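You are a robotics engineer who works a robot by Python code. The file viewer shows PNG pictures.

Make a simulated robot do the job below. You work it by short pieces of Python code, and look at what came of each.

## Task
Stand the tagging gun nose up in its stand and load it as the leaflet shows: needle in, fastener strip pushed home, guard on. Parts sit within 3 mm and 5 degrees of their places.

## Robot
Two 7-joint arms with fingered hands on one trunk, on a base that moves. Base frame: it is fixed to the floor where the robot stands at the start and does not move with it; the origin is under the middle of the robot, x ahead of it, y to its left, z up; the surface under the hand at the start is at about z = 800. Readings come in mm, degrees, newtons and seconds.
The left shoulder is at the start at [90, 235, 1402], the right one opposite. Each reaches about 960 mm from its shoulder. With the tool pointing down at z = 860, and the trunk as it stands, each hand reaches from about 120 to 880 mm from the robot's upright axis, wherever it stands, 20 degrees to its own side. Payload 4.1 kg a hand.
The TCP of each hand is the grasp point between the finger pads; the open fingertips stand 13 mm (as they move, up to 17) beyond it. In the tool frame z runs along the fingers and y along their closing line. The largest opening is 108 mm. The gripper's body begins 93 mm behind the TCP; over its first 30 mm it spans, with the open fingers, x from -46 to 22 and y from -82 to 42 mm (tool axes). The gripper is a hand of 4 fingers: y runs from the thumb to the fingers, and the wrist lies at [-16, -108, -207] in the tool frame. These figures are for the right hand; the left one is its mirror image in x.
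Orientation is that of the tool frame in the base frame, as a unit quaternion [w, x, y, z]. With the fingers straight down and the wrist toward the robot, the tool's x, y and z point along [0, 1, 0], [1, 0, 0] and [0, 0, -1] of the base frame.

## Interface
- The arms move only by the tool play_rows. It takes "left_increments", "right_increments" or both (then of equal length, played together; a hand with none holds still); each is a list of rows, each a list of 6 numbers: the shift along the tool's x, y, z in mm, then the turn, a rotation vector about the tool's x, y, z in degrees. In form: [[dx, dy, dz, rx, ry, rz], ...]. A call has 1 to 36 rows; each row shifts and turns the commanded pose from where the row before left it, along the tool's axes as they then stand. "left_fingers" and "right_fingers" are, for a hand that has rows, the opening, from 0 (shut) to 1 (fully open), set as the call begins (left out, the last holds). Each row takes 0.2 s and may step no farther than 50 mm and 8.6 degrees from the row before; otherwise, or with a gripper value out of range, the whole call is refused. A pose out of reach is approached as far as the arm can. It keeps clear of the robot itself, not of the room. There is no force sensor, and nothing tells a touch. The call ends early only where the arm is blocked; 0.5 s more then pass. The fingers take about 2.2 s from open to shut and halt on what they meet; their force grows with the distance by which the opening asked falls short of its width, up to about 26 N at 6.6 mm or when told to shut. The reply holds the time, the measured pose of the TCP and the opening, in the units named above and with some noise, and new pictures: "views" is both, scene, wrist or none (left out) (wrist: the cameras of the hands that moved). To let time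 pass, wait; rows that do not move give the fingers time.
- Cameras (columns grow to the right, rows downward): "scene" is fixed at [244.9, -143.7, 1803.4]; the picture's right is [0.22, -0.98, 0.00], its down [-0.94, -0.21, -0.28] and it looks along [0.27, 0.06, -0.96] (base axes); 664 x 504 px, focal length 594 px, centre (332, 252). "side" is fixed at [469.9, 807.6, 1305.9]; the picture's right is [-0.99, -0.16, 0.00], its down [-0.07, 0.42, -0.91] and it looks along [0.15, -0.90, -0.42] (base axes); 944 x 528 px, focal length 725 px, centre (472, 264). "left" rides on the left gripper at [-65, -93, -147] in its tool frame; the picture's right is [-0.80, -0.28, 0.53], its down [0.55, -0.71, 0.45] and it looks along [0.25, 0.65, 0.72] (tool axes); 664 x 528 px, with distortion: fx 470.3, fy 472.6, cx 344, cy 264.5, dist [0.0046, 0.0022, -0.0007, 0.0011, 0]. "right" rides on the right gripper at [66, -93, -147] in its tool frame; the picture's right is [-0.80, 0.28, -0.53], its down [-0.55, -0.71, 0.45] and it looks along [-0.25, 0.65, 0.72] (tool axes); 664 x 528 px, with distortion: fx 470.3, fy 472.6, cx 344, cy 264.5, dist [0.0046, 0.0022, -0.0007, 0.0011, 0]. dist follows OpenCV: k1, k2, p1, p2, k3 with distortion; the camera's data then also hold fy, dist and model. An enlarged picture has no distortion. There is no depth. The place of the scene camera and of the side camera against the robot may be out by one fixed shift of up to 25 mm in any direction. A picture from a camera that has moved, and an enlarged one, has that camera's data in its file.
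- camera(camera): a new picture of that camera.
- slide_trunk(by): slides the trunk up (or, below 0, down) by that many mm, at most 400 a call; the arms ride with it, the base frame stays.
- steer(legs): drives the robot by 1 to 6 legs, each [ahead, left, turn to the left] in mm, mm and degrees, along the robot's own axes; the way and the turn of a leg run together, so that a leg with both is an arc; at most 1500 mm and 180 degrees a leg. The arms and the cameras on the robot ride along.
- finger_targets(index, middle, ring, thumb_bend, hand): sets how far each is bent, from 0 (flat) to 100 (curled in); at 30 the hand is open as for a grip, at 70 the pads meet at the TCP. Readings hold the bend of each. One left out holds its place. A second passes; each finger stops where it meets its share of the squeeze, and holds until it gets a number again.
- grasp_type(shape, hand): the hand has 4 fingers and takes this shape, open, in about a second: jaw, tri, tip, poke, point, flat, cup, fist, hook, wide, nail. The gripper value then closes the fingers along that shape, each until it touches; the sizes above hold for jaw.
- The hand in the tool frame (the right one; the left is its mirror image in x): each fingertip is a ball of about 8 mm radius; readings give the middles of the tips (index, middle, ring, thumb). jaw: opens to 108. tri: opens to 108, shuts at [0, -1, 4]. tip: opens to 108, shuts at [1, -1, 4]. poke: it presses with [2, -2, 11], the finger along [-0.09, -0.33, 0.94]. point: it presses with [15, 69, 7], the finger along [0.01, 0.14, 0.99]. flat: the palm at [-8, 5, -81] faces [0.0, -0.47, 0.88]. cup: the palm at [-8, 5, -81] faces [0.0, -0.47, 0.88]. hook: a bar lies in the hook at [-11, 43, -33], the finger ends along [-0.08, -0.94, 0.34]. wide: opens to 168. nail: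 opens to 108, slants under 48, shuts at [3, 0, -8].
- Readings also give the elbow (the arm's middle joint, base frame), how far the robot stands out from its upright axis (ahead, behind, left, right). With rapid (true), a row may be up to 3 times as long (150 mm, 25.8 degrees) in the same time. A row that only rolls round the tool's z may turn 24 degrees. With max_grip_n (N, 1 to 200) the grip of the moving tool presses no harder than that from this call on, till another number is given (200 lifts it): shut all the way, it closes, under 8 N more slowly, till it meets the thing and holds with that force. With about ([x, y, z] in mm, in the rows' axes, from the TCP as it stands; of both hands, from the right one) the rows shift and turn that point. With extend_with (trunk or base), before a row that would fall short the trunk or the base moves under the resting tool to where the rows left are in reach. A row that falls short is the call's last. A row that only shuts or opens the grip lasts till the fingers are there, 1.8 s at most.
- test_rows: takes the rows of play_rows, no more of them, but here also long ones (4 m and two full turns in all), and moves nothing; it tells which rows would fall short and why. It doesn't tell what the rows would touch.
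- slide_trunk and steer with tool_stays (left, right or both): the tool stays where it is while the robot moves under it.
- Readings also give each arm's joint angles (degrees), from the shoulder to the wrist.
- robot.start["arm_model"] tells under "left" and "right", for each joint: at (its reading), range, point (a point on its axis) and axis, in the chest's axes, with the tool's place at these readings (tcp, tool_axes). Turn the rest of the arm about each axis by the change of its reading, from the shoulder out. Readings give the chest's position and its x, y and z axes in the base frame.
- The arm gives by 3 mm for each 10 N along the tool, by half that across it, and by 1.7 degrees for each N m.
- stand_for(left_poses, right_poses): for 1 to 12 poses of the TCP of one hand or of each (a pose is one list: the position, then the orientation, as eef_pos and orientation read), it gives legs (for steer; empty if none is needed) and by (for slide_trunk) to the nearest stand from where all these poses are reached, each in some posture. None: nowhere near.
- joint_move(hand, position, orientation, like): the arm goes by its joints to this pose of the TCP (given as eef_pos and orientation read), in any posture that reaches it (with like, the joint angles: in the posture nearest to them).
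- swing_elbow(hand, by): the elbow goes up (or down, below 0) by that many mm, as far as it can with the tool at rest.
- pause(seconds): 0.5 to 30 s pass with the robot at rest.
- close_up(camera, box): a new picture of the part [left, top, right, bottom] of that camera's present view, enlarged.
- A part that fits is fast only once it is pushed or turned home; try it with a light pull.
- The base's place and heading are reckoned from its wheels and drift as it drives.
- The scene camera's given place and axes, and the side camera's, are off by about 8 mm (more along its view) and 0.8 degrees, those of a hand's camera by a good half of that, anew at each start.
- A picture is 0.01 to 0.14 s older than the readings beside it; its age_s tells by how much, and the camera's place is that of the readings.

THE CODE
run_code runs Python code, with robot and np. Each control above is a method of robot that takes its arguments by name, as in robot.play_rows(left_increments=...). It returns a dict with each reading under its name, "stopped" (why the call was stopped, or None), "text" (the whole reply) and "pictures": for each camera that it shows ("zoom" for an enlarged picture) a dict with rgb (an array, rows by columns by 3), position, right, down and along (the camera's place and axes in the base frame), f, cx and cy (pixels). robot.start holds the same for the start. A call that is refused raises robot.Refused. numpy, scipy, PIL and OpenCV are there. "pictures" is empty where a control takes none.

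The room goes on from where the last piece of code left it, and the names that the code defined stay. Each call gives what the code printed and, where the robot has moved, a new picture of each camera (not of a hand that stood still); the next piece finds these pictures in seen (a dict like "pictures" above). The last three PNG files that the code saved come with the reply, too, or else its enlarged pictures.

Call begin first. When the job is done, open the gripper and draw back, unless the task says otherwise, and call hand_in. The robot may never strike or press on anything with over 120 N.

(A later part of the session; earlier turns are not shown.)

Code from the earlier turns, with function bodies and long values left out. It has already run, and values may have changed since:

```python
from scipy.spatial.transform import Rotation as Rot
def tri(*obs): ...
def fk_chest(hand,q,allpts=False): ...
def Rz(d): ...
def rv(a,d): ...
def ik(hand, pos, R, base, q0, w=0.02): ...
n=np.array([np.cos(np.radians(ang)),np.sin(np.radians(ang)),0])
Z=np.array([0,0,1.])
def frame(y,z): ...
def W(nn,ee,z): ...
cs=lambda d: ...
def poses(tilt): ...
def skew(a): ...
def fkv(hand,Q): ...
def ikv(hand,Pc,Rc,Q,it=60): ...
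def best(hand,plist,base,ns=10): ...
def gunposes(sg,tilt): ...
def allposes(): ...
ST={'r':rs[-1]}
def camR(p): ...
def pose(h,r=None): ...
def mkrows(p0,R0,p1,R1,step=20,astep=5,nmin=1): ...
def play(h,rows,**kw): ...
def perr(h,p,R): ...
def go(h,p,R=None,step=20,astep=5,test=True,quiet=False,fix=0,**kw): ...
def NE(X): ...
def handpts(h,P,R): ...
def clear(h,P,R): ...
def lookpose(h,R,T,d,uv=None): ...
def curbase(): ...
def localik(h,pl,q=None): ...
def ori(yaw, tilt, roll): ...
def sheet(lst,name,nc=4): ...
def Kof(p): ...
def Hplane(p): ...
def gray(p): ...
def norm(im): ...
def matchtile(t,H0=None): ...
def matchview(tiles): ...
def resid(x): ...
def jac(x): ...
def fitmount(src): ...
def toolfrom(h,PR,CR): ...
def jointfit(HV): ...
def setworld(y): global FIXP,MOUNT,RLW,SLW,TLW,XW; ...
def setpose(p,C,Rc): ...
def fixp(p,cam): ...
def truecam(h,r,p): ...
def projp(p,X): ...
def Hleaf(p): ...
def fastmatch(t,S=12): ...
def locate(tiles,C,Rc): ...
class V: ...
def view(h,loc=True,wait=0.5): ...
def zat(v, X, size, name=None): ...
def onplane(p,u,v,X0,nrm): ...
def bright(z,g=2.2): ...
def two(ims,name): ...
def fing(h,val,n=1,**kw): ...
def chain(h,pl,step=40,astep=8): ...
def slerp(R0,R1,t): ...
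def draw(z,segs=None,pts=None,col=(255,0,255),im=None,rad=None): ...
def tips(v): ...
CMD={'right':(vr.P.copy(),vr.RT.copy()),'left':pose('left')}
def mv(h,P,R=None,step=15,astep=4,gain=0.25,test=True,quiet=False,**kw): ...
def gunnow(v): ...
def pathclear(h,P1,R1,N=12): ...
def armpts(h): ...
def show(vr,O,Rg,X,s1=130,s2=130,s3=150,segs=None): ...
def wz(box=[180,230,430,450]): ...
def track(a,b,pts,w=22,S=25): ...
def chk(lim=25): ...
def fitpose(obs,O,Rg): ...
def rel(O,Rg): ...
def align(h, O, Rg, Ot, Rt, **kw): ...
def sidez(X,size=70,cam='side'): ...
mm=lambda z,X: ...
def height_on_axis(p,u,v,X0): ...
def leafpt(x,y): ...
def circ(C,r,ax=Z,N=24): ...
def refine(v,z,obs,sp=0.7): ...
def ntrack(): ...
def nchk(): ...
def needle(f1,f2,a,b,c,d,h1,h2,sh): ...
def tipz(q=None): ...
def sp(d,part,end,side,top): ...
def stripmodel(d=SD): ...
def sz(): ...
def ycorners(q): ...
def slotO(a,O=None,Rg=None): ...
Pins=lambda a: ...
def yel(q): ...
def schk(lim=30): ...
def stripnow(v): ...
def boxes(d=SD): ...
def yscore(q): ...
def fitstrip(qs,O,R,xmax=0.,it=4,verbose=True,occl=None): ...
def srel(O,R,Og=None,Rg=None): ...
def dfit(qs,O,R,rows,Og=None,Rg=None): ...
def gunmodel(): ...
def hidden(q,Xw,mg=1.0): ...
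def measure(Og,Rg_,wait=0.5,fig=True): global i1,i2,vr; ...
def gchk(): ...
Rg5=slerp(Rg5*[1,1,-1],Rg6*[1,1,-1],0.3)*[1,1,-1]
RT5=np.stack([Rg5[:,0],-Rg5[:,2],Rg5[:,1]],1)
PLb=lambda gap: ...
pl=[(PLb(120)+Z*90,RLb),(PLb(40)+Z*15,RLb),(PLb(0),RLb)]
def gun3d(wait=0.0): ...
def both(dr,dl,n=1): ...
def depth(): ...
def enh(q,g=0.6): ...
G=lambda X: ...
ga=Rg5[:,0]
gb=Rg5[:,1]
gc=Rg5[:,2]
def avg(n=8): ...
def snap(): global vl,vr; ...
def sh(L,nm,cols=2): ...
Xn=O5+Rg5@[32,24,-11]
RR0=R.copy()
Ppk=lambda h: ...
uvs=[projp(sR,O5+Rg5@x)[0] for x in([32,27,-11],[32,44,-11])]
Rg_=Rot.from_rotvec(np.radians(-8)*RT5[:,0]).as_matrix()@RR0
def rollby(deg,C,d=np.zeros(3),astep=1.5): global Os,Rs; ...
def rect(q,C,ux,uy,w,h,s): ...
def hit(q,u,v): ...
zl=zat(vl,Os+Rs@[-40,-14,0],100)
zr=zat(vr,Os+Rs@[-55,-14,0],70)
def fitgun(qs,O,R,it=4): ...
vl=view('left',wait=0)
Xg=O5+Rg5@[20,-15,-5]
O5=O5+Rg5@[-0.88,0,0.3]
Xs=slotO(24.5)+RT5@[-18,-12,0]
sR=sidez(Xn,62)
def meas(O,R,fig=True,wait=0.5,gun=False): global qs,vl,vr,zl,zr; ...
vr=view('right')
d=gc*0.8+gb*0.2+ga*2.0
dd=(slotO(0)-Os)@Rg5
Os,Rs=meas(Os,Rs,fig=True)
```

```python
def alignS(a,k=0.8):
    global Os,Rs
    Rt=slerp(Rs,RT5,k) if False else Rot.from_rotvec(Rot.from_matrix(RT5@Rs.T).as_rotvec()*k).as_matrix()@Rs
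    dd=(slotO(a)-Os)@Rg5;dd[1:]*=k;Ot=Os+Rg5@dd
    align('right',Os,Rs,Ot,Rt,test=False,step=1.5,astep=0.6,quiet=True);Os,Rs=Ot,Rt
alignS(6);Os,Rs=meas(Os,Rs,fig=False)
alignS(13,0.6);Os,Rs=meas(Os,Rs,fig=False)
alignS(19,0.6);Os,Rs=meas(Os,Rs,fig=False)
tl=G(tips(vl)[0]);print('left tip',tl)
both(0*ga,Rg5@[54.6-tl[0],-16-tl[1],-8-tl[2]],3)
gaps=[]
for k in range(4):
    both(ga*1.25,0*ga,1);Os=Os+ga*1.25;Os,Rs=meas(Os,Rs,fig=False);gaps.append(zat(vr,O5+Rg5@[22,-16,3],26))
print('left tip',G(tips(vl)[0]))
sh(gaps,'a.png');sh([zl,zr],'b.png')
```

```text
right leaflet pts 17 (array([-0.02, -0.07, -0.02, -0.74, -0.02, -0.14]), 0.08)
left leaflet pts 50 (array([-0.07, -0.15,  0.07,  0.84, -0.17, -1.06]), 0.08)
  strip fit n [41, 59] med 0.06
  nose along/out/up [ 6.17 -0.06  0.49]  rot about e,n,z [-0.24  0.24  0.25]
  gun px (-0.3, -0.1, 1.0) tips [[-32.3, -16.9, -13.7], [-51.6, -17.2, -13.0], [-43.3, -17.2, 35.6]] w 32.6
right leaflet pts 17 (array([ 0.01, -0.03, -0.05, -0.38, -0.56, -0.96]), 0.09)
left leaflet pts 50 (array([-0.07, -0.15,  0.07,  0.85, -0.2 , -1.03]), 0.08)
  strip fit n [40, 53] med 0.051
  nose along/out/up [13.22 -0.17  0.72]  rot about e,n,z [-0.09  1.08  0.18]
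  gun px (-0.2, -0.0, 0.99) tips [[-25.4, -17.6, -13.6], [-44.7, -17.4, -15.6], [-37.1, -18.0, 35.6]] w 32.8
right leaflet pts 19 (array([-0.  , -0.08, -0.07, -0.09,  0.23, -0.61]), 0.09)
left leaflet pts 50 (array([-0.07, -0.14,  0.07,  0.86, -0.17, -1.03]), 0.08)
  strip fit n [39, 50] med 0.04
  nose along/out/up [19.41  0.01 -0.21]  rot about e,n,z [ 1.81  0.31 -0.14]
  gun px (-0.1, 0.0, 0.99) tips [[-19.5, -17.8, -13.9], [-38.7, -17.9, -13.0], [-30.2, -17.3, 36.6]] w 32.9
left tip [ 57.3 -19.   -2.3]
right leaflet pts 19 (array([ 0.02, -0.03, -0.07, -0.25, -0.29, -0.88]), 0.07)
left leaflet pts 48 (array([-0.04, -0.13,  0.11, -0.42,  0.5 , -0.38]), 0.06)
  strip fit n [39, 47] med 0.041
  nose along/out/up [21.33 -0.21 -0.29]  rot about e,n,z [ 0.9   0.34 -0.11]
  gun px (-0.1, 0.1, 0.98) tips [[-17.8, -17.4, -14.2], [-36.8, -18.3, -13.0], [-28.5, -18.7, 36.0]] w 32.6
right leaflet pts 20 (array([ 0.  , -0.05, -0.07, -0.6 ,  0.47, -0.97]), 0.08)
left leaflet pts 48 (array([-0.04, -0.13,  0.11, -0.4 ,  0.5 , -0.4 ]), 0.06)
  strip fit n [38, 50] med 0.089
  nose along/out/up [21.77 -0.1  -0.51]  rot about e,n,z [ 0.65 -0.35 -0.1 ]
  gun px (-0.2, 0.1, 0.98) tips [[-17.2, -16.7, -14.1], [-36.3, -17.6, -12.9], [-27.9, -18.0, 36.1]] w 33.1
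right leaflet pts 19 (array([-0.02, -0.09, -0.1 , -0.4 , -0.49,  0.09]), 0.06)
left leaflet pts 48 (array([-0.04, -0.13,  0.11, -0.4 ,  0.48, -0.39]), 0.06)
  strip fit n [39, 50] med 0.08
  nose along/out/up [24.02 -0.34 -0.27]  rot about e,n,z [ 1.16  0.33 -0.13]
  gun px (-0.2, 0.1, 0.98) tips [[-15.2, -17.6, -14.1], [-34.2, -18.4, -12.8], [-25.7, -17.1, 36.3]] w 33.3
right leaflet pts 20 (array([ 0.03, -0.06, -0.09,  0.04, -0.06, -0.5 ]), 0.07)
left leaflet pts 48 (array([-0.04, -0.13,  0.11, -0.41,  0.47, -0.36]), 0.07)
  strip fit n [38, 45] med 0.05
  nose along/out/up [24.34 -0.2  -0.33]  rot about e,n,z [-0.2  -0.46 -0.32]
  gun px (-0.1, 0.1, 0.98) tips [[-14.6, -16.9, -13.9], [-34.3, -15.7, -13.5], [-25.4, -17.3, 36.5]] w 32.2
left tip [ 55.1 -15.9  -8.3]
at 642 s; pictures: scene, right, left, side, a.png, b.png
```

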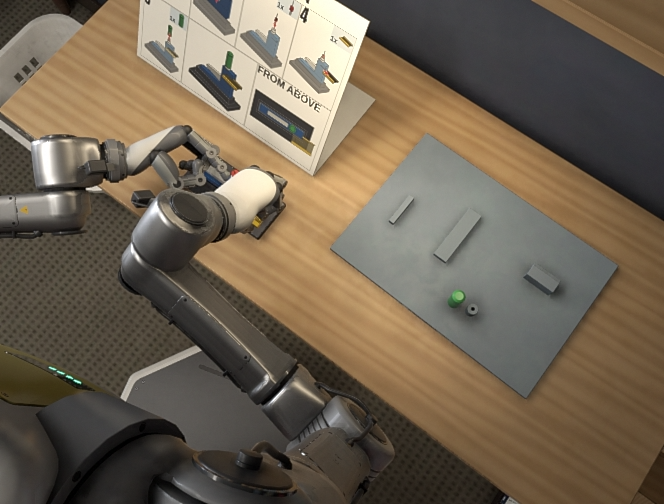

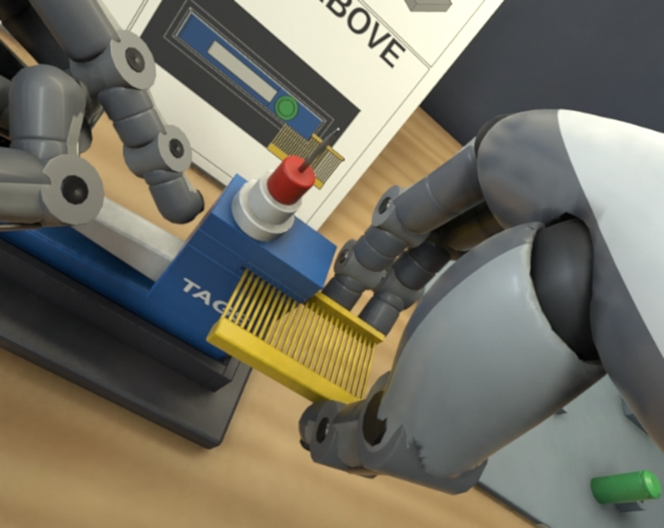

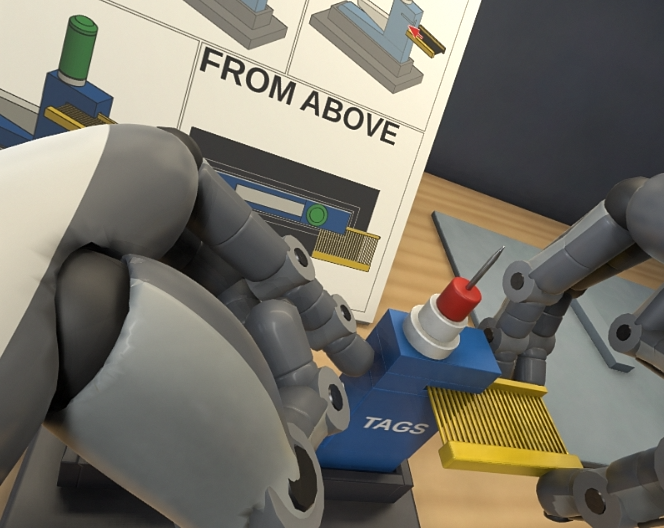

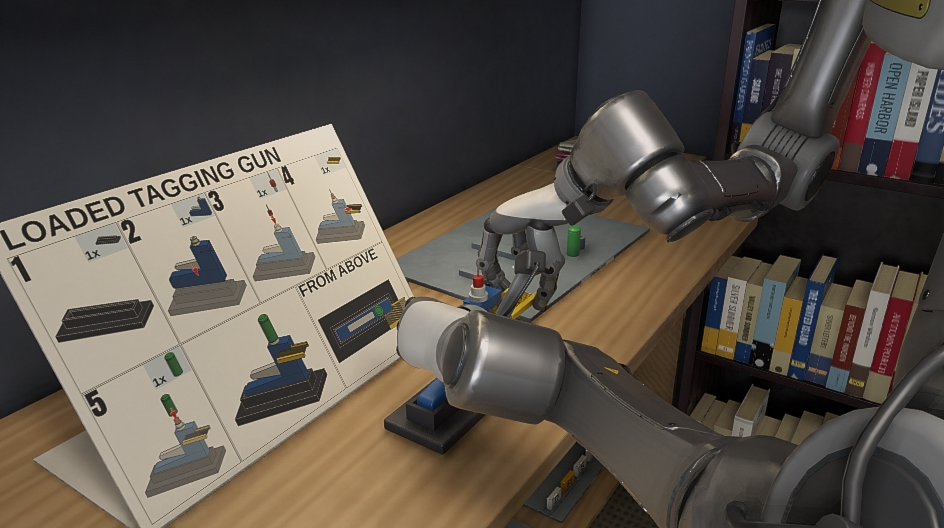

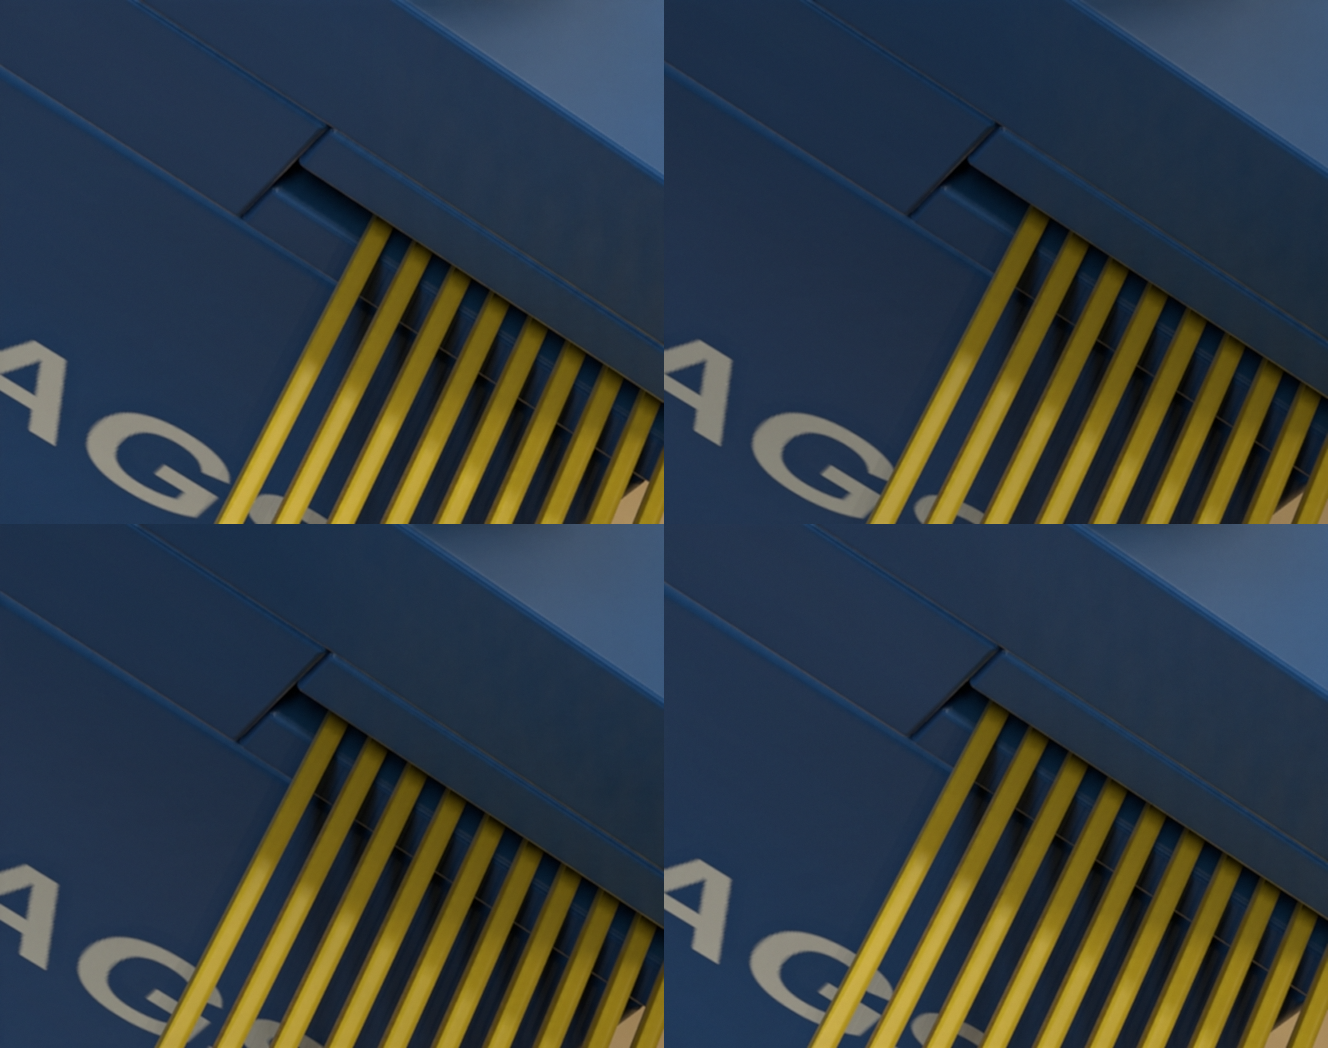

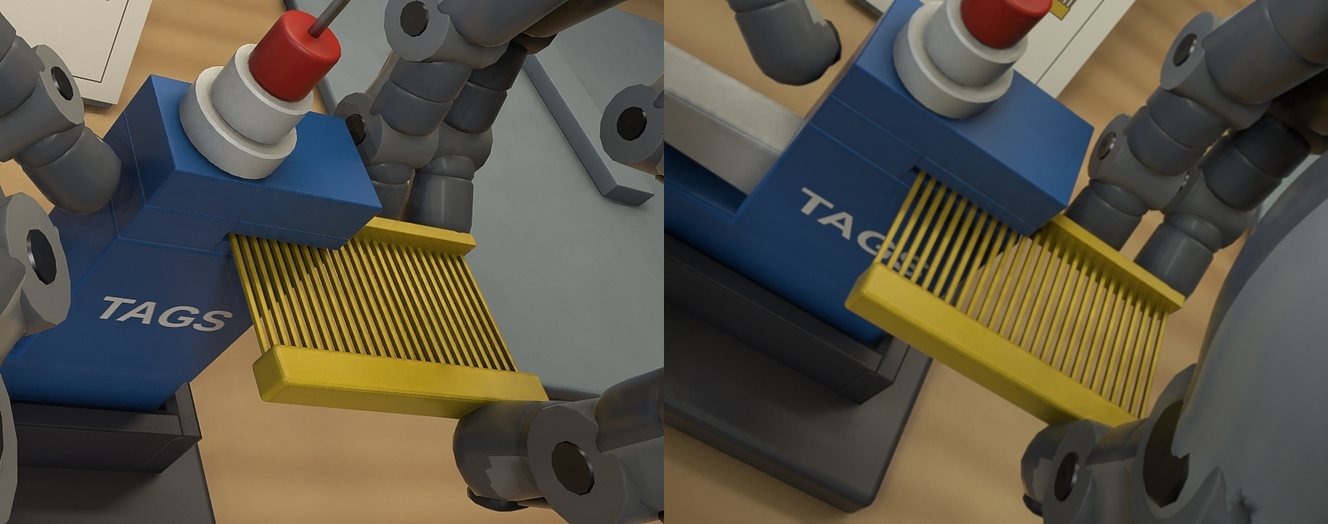

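```python
gaps=[]
e0=avg(5)
for dr,dl in((0.7,0.5),(0.8,0.8),(1.0,1.2)):
    both(ga*dr,-ga*dl,1);e=avg(4);print('give R',np.round(e[0]-e0[0],2),'L',np.round(e[1]-e0[1],2))
    Os,Rs=meas(Os,Rs,fig=False,wait=0);gaps.append(zat(vr,O5+Rg5@[22,-16,3],26));print('left tip',G(tips(vl)[0]))
both(-ga*0.8,ga*2.0,2)
fing('right',0.45)
Os,Rs=meas(Os,Rs,fig=False,wait=1);gaps.append(zat(vr,O5+Rg5@[22,-16,3],26))
sh(gaps,'a.png');sh([zl,zr],'b.png')
```

```text
err R [ 0.47 -0.47 -1.49] L [ 2.29 -0.21 -1.06] tips [10.5, 22.0, 3.6] [-6.1, 5.7, 5.3]
  err R [ 0.19 -0.73 -2.43] L [ 1.56 -1.71 -1.5 ] tips [10.5, 22.0, 3.6] [-6.1, 5.7, 5.3]
give R [-0.28 -0.27 -0.93] L [-0.73 -1.5  -0.44]
right leaflet pts 20 (array([ 0.04, -0.05, -0.06, -0.74,  0.43, -0.72]), 0.07)
left leaflet pts 49 (array([-0.  , -0.09,  0.04,  0.02,  0.7 , -0.56]), 0.07)
  strip fit n [39, 43] med 0.061
  nose along/out/up [25.    0.74 -0.17]  rot about e,n,z [ 0.32 -0.26 -0.44]
  gun px (-5.6, -1.6, 0.97) tips [[-13.8, -16.7, -14.6], [-33.5, -17.3, -14.5], [-24.2, -17.4, 34.3]] w 32.2
left tip [ 54.4 -16.4  -8.6]
  err R [-0.71 -0.83 -2.45] L [ 2.1  -0.44 -1.4 ] tips [10.5, 22.0, 3.6] [-6.1, 5.7, 5.3]
give R [-1.18 -0.37 -0.95] L [-0.19 -0.22 -0.34]
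right leaflet pts 19 (array([ 0.04, -0.04, -0.06, -0.74,  0.41, -0.71]), 0.06)
left leaflet pts 47 (array([-0.03, -0.09,  0.07,  0.49,  0.18, -1.03]), 0.07)
  strip fit n [38, 48] med 0.065
  nose along/out/up [24.49  1.08  0.02]  rot about e,n,z [ 0.86 -0.05 -0.86]
  gun px (-5.6, -4.9, 0.95) tips [[-13.9, -16.8, -14.6], [-33.7, -17.3, -14.5], [-24.7, -17.6, 35.3]] w 32.9
left tip [ 53.7 -16.2  -9. ]
  err R [-0.23 -0.63 -1.67] L [ 2.62  0.69 -1.6 ] tips [10.0, 18.3, 4.0] [-6.1, 5.7, 5.3]
give R [-0.69 -0.16 -0.17] L [ 0.33  0.9  -0.55]
right leaflet pts 21 (array([-0.02,  0.01, -0.01, -0.29,  0.74, -0.31]), 0.08)
left leaflet pts 47 (array([-0.03, -0.17,  0.04,  0.62,  0.32, -0.59]), 0.07)
  strip fit n [28, 34] med 0.071
  nose along/out/up [23.16  1.32  0.96]  rot about e,n,z [-0.51  1.04 -0.93]
  gun px (2.6, -10.8, 0.87) tips [[-12.7, -16.9, -10.9], [-32.3, -15.4, -10.8], [-23.5, -17.0, 32.3]] w 25.7
left tip [ 52.7 -15.8  -9.2]
open 0.45 47.3 [52.0, 52.0, 96.0, 52.0] [[8.9, 32.1, 5.0], [-8.9, 32.4, 4.8], [-26.9, -6.3, -61.5], [-3.4, -32.4, 2.6]]
right leaflet pts 20 (array([-0.03,  0.02,  0.  , -0.29,  0.76, -0.29]), 0.07)
left leaflet pts 47 (array([-0.02, -0.16,  0.11,  0.46,  0.47, -0.68]), 0.07)
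  strip fit n [44, 52] med 0.046
  nose along/out/up [23.34  0.64  0.97]  rot about e,n,z [-7.8   1.63  0.08]
  gun px (2.0, -5.7, 0.63) tips [[-14.1, -17.1, -24.7], [-31.9, -15.8, -24.3], [-24.1, -17.0, 40.2]] w 47.7
at 657 s; pictures: scene, right, side, a.png, b.png
```

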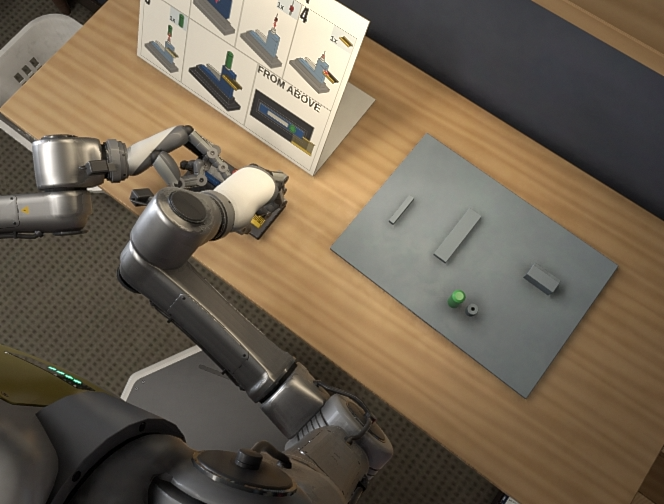

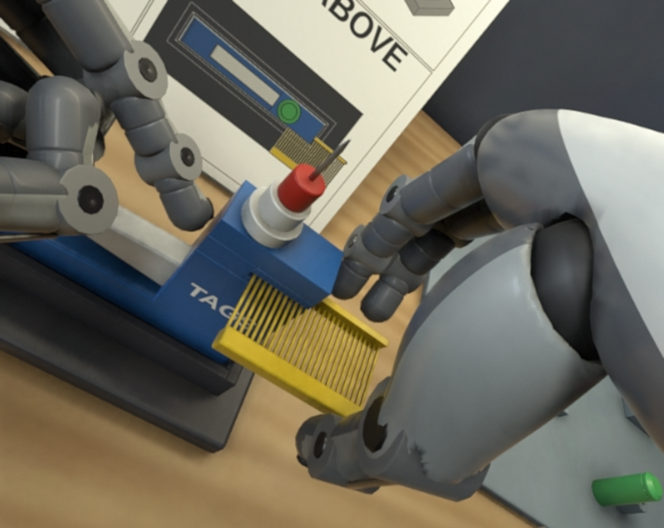

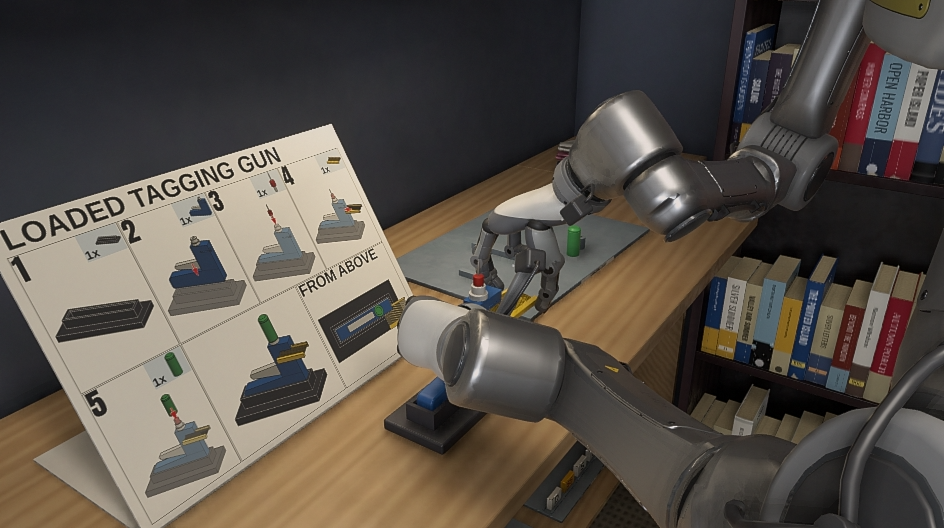

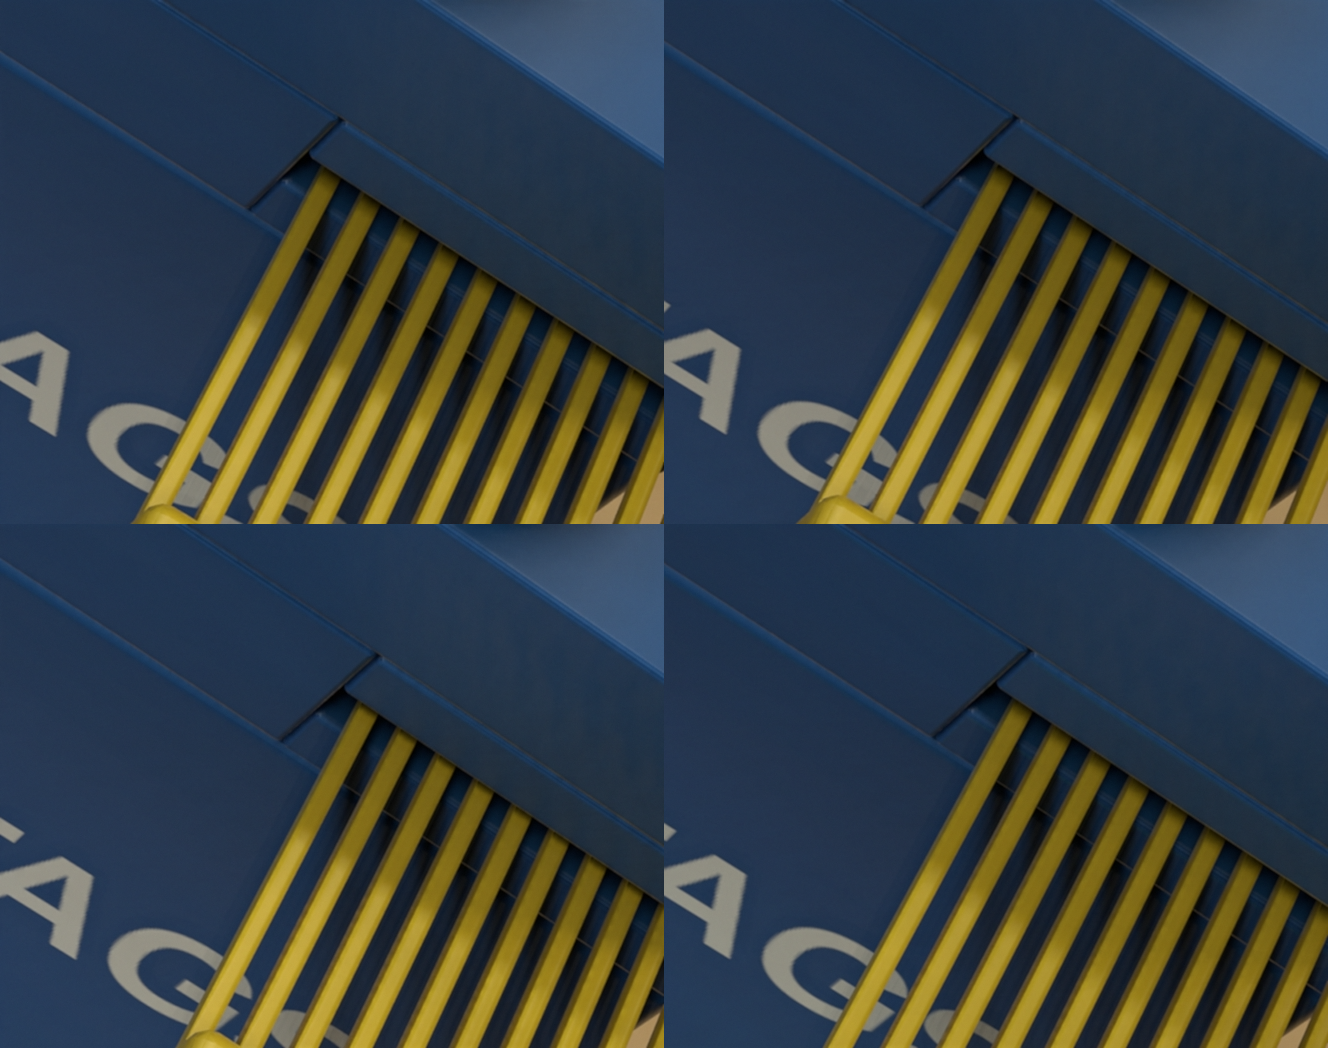

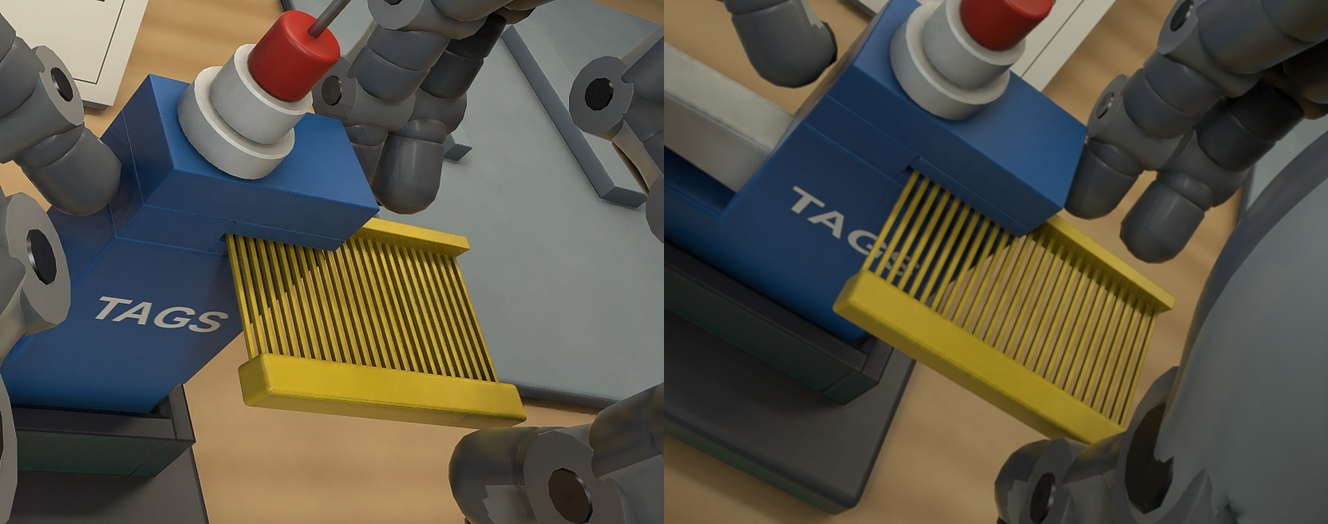

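```python
both(-ga*4,ga*4,3)
fw=np.array([0.99,-0.141,0]);lw=np.array([0.141,0.99,0])
Hh=np.array([570,-30,1030.])
RHr=np.stack([Z,fw,lw],1);RHl=np.stack([-Z,fw,-lw],1);print(np.linalg.det(RHr),np.linalg.det(RHl))
print([np.round(p[0]) if isinstance(p,tuple) else p for p in pl] if 'pl' in globals() else None)
```

```text
0.9999809999999999 0.9999809999999999
[array([626., 229., 992.]), array([593., 156., 917.]), array([577., 120., 902.])]
at 658 s; pictures: scene, right, left, side
```

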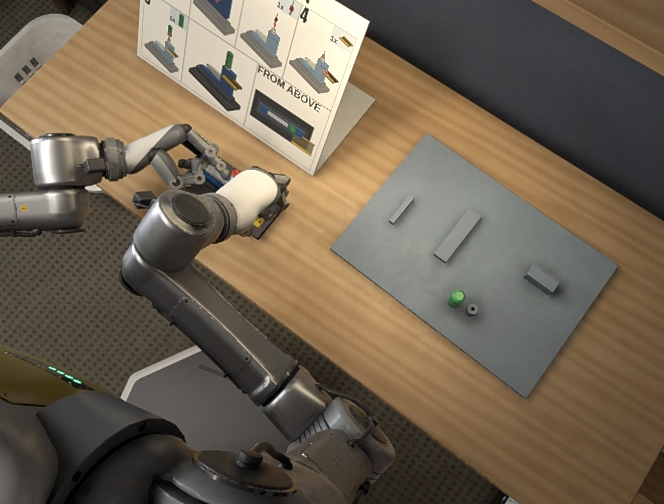

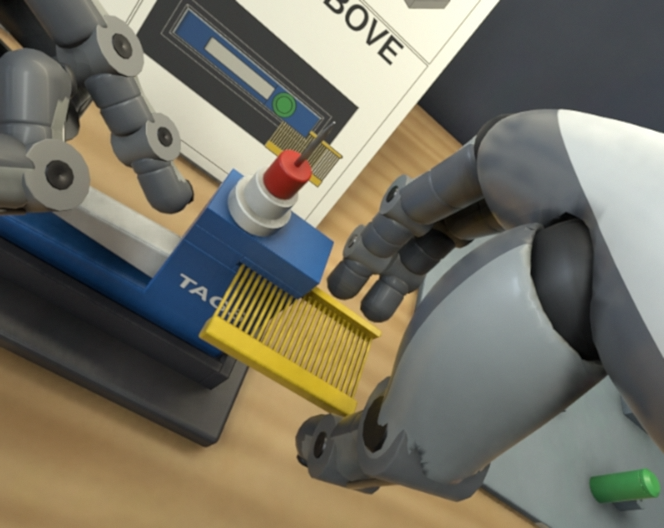

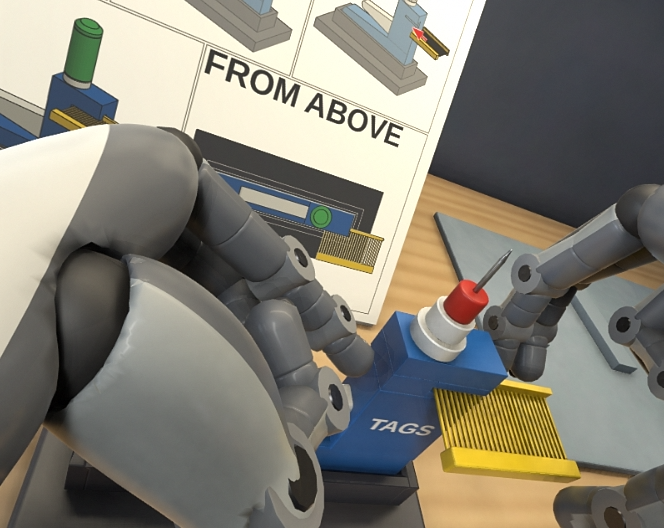

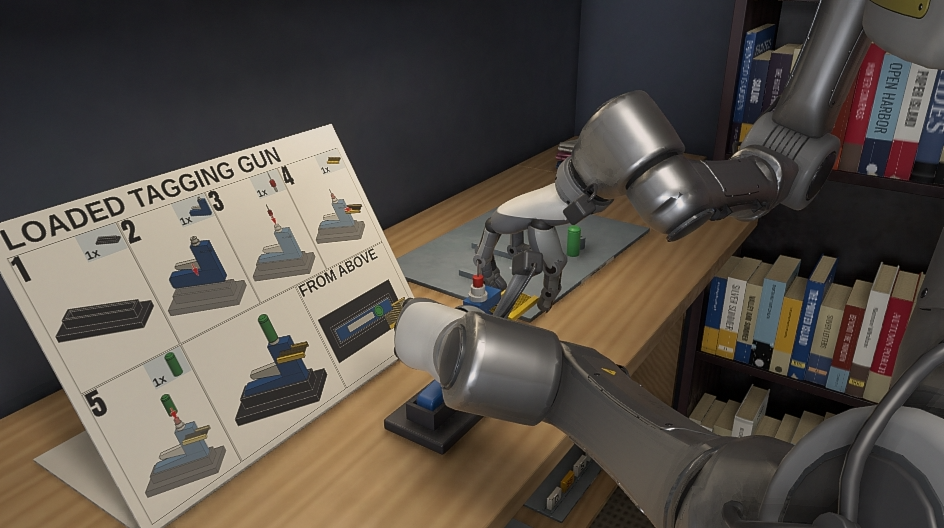

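```python
fw/=np.linalg.norm(fw);lw/=np.linalg.norm(lw);RHr=np.stack([Z,fw,lw],1);RHl=np.stack([-Z,fw,-lw],1)
def tst(h,pl_):
    p0,R0=pose(h);rows=[]
    for p,R in pl_: rows+=mkrows(p0,R0,np.array(p),R,1e9,1e9,5);p0,R0=np.array(p),R
    print(h,robot.test_rows(**{h+'_increments':rows})['text'][:500])
Pr=CMD['right'][0];PLc,RLc=CMD['left']
tst('right',[(Pr-ga*60,RR0),(Pr-ga*90+Z*70,RR0),(Hh-Z*19,RHr)])
RLd=Rot.from_rotvec(np.radians(-2)*ga).as_matrix()@np.stack([ga,-gc,-gb],1);print(np.round(Rg5.T@RLd,2),np.round(Rg5.T@RR0,2))
tst('left',[(PLc+ga*40+Z*15,RLc),(pl[0],RLc),(Hh+lw*230+Z*50,RHl)])
for P_,R_ in((Hh+Z*19,RHl),(O5+Rg5@[-60,-14,10],RLd),(O5+Rg5@[-24,-14,10],RLd)):
    q_=Rot.from_matrix(R_).as_quat();print(robot.stand_for(left_poses=[[*map(float,P_),float(q_[3]),*map(float,q_[:3])]])['text'][:300])
```

```text
right every row is in reach
right fingertips at the last pose, as now bent (base frame): [[604.0, -30.0, 1021.0], [604.0, -30.0, 1003.0], [556.0, -89.0, 985.0], [539.0, -23.0, 1009.0]]
[[ 1.    0.    0.  ]
 [-0.    0.03 -1.  ]
 [ 0.   -1.   -0.03]] [[ 1.   -0.04 -0.03]
 [-0.03  0.04 -1.  ]
 [-0.04 -1.   -0.03]]
Traceback (most recent call last):
  File "code143", line 9, in <module>
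    tst('left',[(PLc+ga*40+Z*15,RLc),(pl[0],RLc),(Hh+lw*230+Z*50,RHl)])
    ~~~^^^^^^^^^^^^^^^^^^^^^^^^^^^^^^^^^^^^^^^^^^^^^^^^^^^^^^^^^^^^^^^^
  File "code143", line 4, in tst
    for p,R in pl_: rows+=mkrows(p0,R0,np.array(p),R,1e9,1e9,5);p0,R0=np.array(p),R
                                       ~~~~~~~~^^^
ValueError: setting an array element with a sequence. The requested array has an inhomogeneous shape after 2 dimensions. The detected shape was (2, 3) + inhomogeneous part.
at 658 s; pictures: scene, side
```

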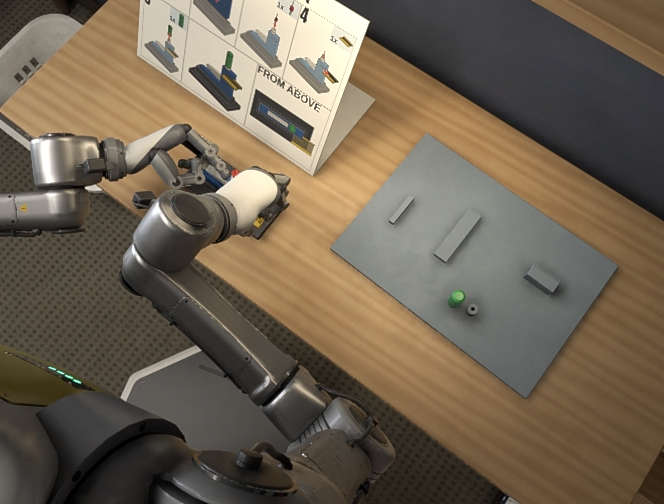

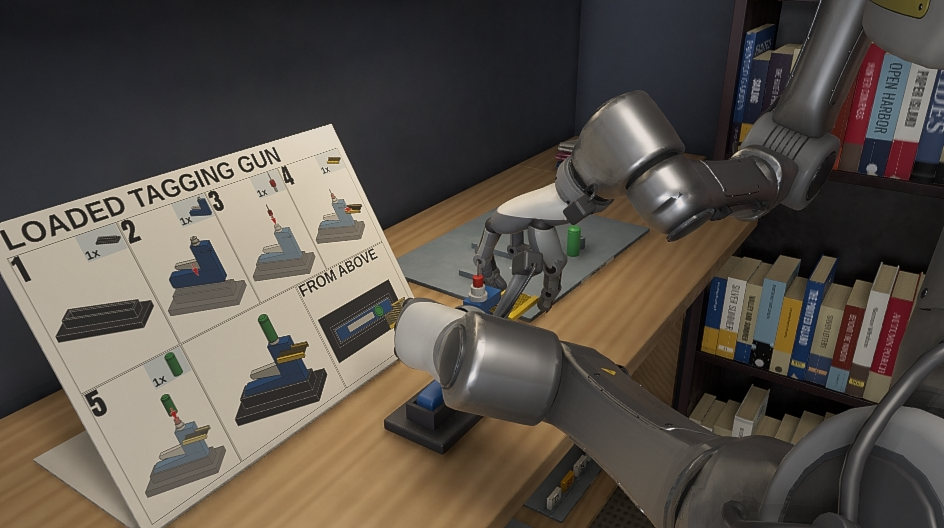

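```python
tst('left',[(PLc+ga*40+Z*15,RLc),(pl[0][0],RLc),(Hh+lw*230+Z*50,RHl)])
for P_,R_ in((Hh+Z*19,RHl),(O5+Rg5@[-60,-14,10],RLd),(O5+Rg5@[-24,-14,10],RLd)):
    q_=Rot.from_matrix(R_).as_quat();print(robot.stand_for(left_poses=[[*map(float,P_),float(q_[3]),*map(float,q_[:3])]])['text'][:300])
print(clear('left',Hh+lw*230+Z*50,RHl),clear('left',Hh+Z*19,RHl),clear('right',Hh-Z*19,RHr),clear('left',pl[0][0],RLc))
```

```text
left every row is in reach
left fingertips at the last pose, as now bent (base frame): [[606.0, 192.0, 1085.0], [604.0, 248.0, 1070.0], [602.0, 258.0, 1053.0], [604.0, 241.0, 1086.0]]
legs: []
by: -100.0
legs: []
by: -200.0
legs: []
by: -200.0
Traceback (most recent call last):
  File "code144", line 4, in <module>
    print(clear('left',Hh+lw*230+Z*50,RHl),clear('left',Hh+Z*19,RHl),clear('right',Hh-Z*19,RHr),clear('left',pl[0][0],RLc))
          ~~~~~^^^^^^^^^^^^^^^^^^^^^^^^^^^
  File "code17", line 8, in clear
    X=handpts(h,P,R); N=X@n;E=X@e;Zz=X[:,2]
                              ~^~
ValueError: matmul: Input operand 1 has a mismatch in its core dimension 0, with gufunc signature (n?,k),(k,m?)->(n?,m?) (size 2 is different from 3)
at 658 s; pictures: scene, side
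```

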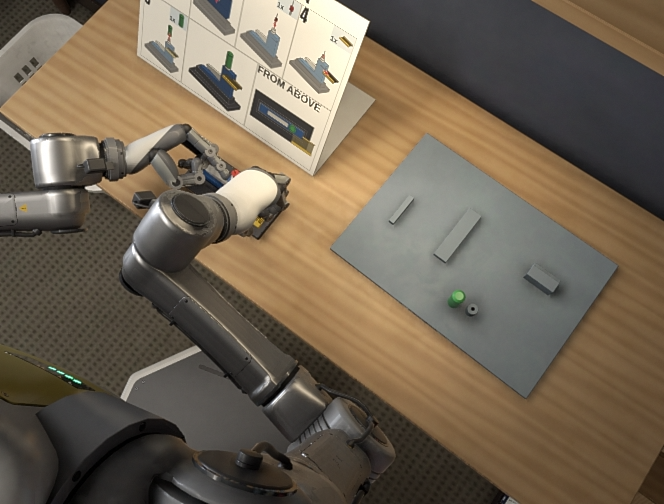

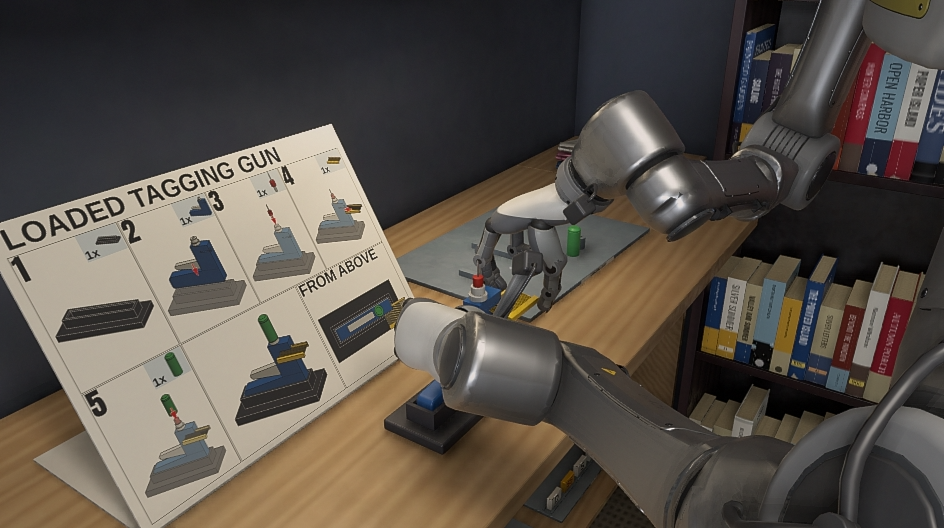

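```python
e=np.cross(Z,n);print(n,e)
print(clear('left',Hh+lw*230+Z*50,RHl),clear('left',Hh+Z*19,RHl),clear('right',Hh-Z*19,RHr),clear('left',pl[0][0],RLc))
def gunnow():
    global O5,Xs,Xg,vr,vl,sR
    vr=view('right');vl=view('left',wait=0);Xg=O5+Rg5@[20,-15,-5]
    O_,R_=fitgun([zat(vl,Xg,90),zat(vr,Xg,90)],O5,Rg5);d=(slotO(12,O_,R_)-slotO(12))@Rg5;d[1]=0
    O5=O5+Rg5@d;Xs=slotO(24.5)+RT5@[-18,-12,0];sR=sidez(Xn,62)
gunnow()
Os,Rs=meas(Os,Rs,fig=False,wait=0)
def regrip(back=0.):
    global Os,Rs,vr
    off=vr.P-CMD['right'][0];dep=((Os-O5)@Rg5)[0]
    Pg=O5+Rg5@[-24.3+dep-24.4-back,-15.6,9.0]
    mv('right',Pg-off-ga*5,Rg_,gain=0,step=6,astep=3)
    vr=view('right');both(Pg-vr.P,0*ga,2)
    vr=view('right');print('true',G(vr.P),G(tips(vr)).tolist())
    fing('right',0.0,max_grip_n=6)
    Os,Rs=meas(Os,Rs,wait=1,fig=False);d,w=srel(Os,Rs)
    rollby(-w[0],Os+Rs@[-35,0,0],gc*d[1]-ga*2.0+gb*0.3)
    Os,Rs=meas(Os,Rs,fig=True)
regrip(0.8)
```

```text
[ 0.91 -0.41  0.  ] [ 0.41  0.91 -0.  ]
(np.float64(158.5641446941882), np.float64(224.0)) (np.float64(86.70258405956807), np.float64(193.0)) (np.float64(74.73301245563536), np.float64(155.0)) (np.float64(113.4906481562496), np.float64(136.8151239164863))
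right leaflet pts 19 (array([-0.03, -0.05, -0.06, -0.56,  0.23, -0.25]), 0.06)
left leaflet pts 50 (array([-0.09, -0.11,  0.07,  0.78,  0.7 , -1.18]), 0.08)
  gun fit n 139 med 0.071 slot shift [ 0.04 -0.17 -0.37] rot a,b,c [ 0.51 -0.14  0.09]
right leaflet pts 19 (array([-0.03, -0.05, -0.06, -0.56,  0.23, -0.24]), 0.06)
left leaflet pts 50 (array([-0.09, -0.11,  0.07,  0.78,  0.72, -1.21]), 0.08)
  strip fit n [46, 61] med 0.057
  nose along/out/up [24.42  0.04  0.66]  rot about e,n,z [-8.09  0.85  0.17]
  gun px (0.0, -0.0, 1.0) tips [[-18.6, -18.0, -23.5], [-36.4, -16.7, -23.1], [-28.5, -18.0, 41.5]] w 47.7
right at [530.8  43.2 900.1] err [ 0.85 -0.41 -2.06] [ 0.29  0.2  -0.08] q [7, 15, -65, 110, -35, -96, 82] w 47.7
right leaflet pts 17 (array([-0.02, -0.06, -0.02, -0.29,  0.08,  0.16]), 0.06)
right leaflet pts 21 (array([-0.06, -0.04, -0.05, -0.39, -0.06, -0.29]), 0.08)
true [-24.7 -15.7   8.7] [[-17.2, -15.4, -24.1], [-35.0, -14.8, -23.6], [-49.6, 42.3, 27.4], [-26.9, -23.6, 40.4]]
open 0.0 32.3 [59.0, 59.0, 97.0, 57.0] [[9.7, 21.8, 3.6], [-8.6, 23.8, 4.3], [-27.4, -7.1, -62.2], [-2.3, -27.4, 2.9]]
right leaflet pts 21 (array([-0.12, -0.07, -0.06, -1.03,  0.29,  0.11]), 0.06)
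left leaflet pts 50 (array([-0.08, -0.11,  0.07,  0.81,  0.7 , -1.22]), 0.09)
  strip fit n [38, 49] med 0.05
  nose along/out/up [24.32  0.67  0.87]  rot about e,n,z [-7.72  1.05 -0.02]
  gun px (-4.9, -2.0, 0.86) tips [[-16.0, -15.9, -14.0], [-34.9, -16.3, -15.2], [-26.0, -23.5, 35.1]] w 32.5
  nose along/out/up [24.32  0.67  0.87]  rot about e,n,z [-7.72  1.05 -0.02]
right at [532.5  46.1 903.6] err [ 1.31 -0.68 -0.44] [ 0.05 -0.02  0.06] q [8, 13, -62, 112, -27, -98, 77] w 32.0
right leaflet pts 19 (array([ 0.03,  0.03,  0.04,  0.17,  0.12, -0.96]), 0.09)
left leaflet pts 49 (array([-0.08, -0.11,  0.07,  0.8 ,  0.71, -1.17]), 0.08)
  strip fit n [38, 53] med 0.083
  nose along/out/up [22.36  0.61  0.6 ]  rot about e,n,z [-0.2   0.51 -0.36]
  gun px (-0.3, -0.4, 0.86) tips [[-18.0, -16.0, -13.4], [-36.8, -16.6, -14.7], [-28.1, -17.0, 36.2]] w 32.0
at 666 s; pictures: scene, right, side, a.png, b.png
```

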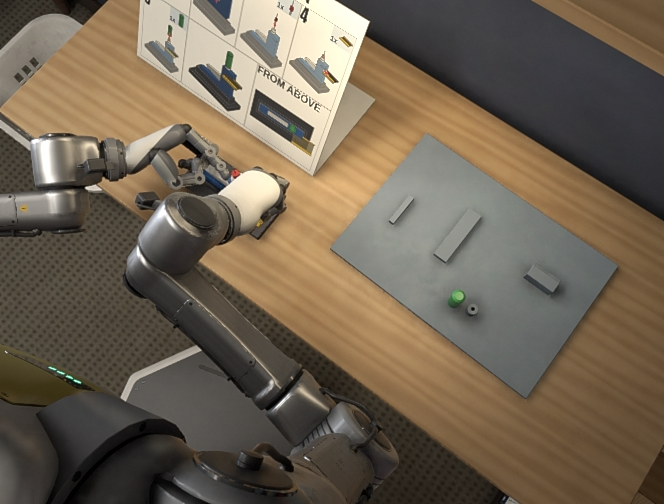

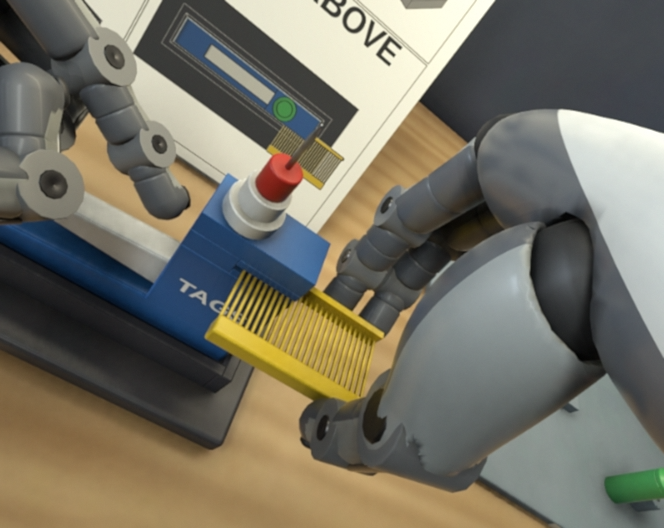

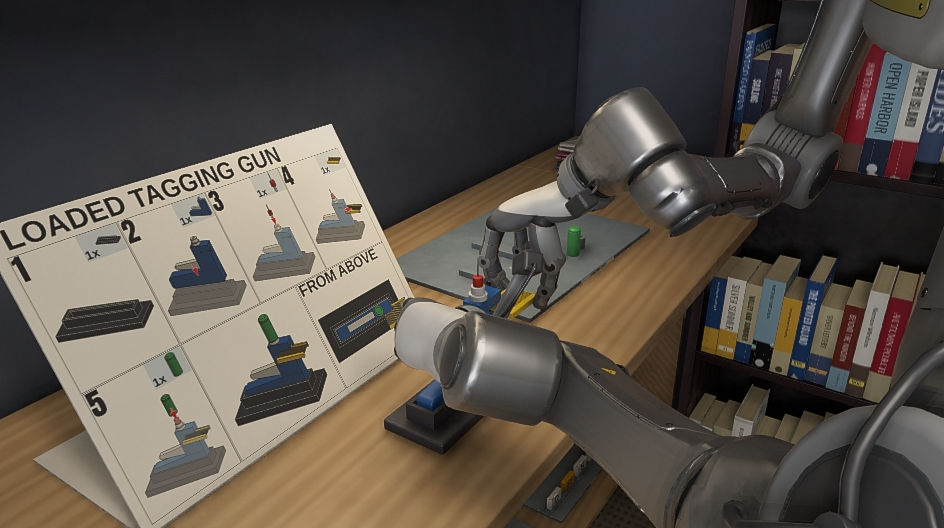

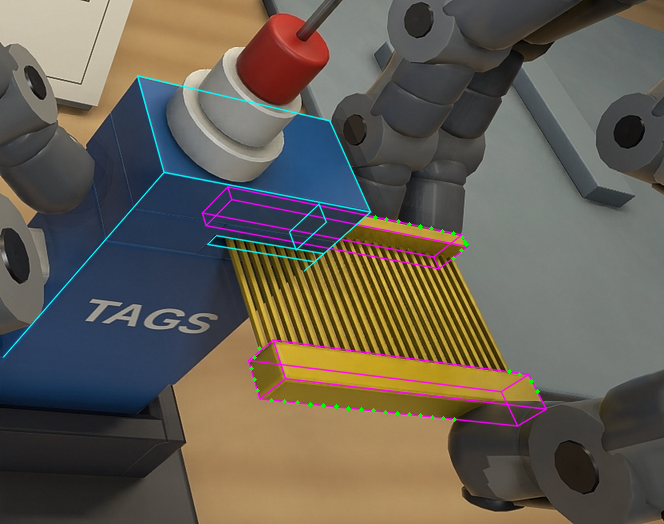

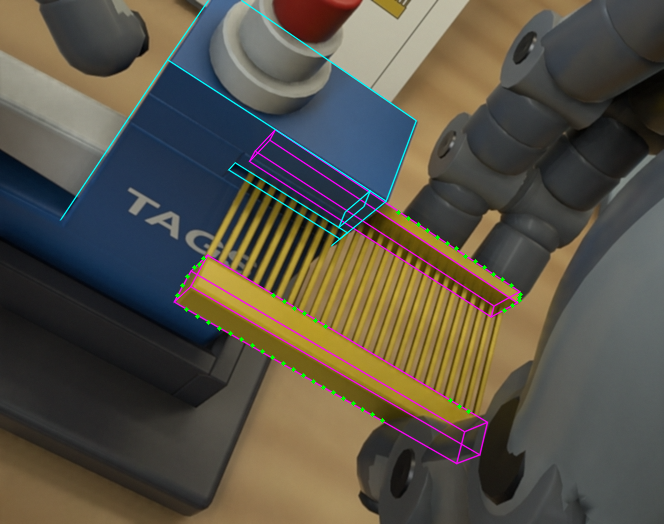

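```python
alignS(11,0.7);Os,Rs=meas(Os,Rs,fig=False)
alignS(-8,0.7);Os,Rs=meas(Os,Rs,fig=False)
inO=vr.RT.T@(Os-vr.P);inR=vr.RT.T@Rs;print('in hand',inO,np.round(inR,3))
PLc,RLc=CMD['left'];PLback=PLc.copy();RLback=RLc.copy()
mv('left',PLc+ga*35+Z*15,gain=0);mv('left',pl[0][0],gain=0)
Pr=CMD['right'][0]
mv('right',Pr-ga*25,gain=0,step=10);mv('right',Pr-ga*55+Z*70,gain=0,step=12)
mv('right',Hh-Z*19,RHr,gain=0,step=12,astep=3.5)
mv('left',Hh+lw*230+Z*50,RHl,gain=0)
ST['r']=robot.grasp_type(shape='tri',hand='left')
fing('left',0.6,max_grip_n=6)
```

```text
right leaflet pts 18 (array([-0.02, -0.01,  0.03, -0.08,  0.17, -1.12]), 0.08)
left leaflet pts 49 (array([-0.08, -0.11,  0.07,  0.83,  0.67, -1.16]), 0.08)
  strip fit n [40, 59] med 0.052
  nose along/out/up [11.64 -0.15  0.57]  rot about e,n,z [ 0.36  1.02 -0.39]
  gun px (-0.3, -0.6, 0.86) tips [[-28.9, -16.9, -12.9], [-47.7, -17.5, -14.2], [-39.0, -18.0, 36.6]] w 32.0
right leaflet pts 14 (array([ 0.02, -0.01, -0.04, -0.52, -0.4 ,  0.31]), 0.09)
left leaflet pts 49 (array([-0.08, -0.11,  0.07,  0.81,  0.71, -1.19]), 0.08)
  strip fit n [46, 59] med 0.077
  nose along/out/up [-7.57 -0.54  1.13]  rot about e,n,z [0.26 0.3  0.52]
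  gun px (-0.2, -0.6, 0.86) tips [[-48.1, -15.7, -13.1], [-66.5, -16.5, -14.0], [-58.6, -16.5, 36.4]] w 32.5
in hand [49.72 14.18  0.57] [[ 1.    0.04 -0.05]
 [-0.03  1.    0.05]
 [-0.05  0.04 -1.  ]]
left at [593.8 157.3 913.4] err [1.76 0.86 0.22] [-0.17  0.1  -0.15] q [11, 45, -60, 104, 9, -5, 94] w 34.9
left at [627.2 229.6 989.6] err [ 1.07  0.49 -2.4 ] [-0.17  0.1  -0.15] q [16, 60, -60, 113, 16, -2, 99] w 34.9
right at [509.   -3.8 903.1] err [ 0.78  0.59 -0.92] [ 0.05 -0.03  0.1 ] q [4, 20, -60, 118, -26, -97, 76] w 32.5
right at [497.9 -30.9 973.4] err [ 2.03  0.83 -0.56] [ 0.05 -0.03  0.1 ] q [6, 22, -57, 131, -24, -107, 69] w 32.5
right at [ 571.   -29.2 1010.5] err [ 1.   0.8 -0.5] [-0.07 -0.17 -0.09] q [11, 55, -61, 111, 52, 23, 75] w 32.6
left at [ 604.   199.  1079.5] err [ 1.57  1.3  -0.5 ] [0.06 0.05 0.02] q [2, 50, -45, 117, 19, 10, 105] w 34.9
open 0.6 65.0 [46.0, 46.0, 95.0, 45.0] [[-9.1, 39.0, 5.5], [9.1, 40.1, 3.5], [27.6, -7.3, -60.3], [4.2, -39.3, 2.7]]
at 691 s; pictures: scene, right, left, side, 2154_zoom.png, 2155_zoom.png, 2156_zoom.png
```

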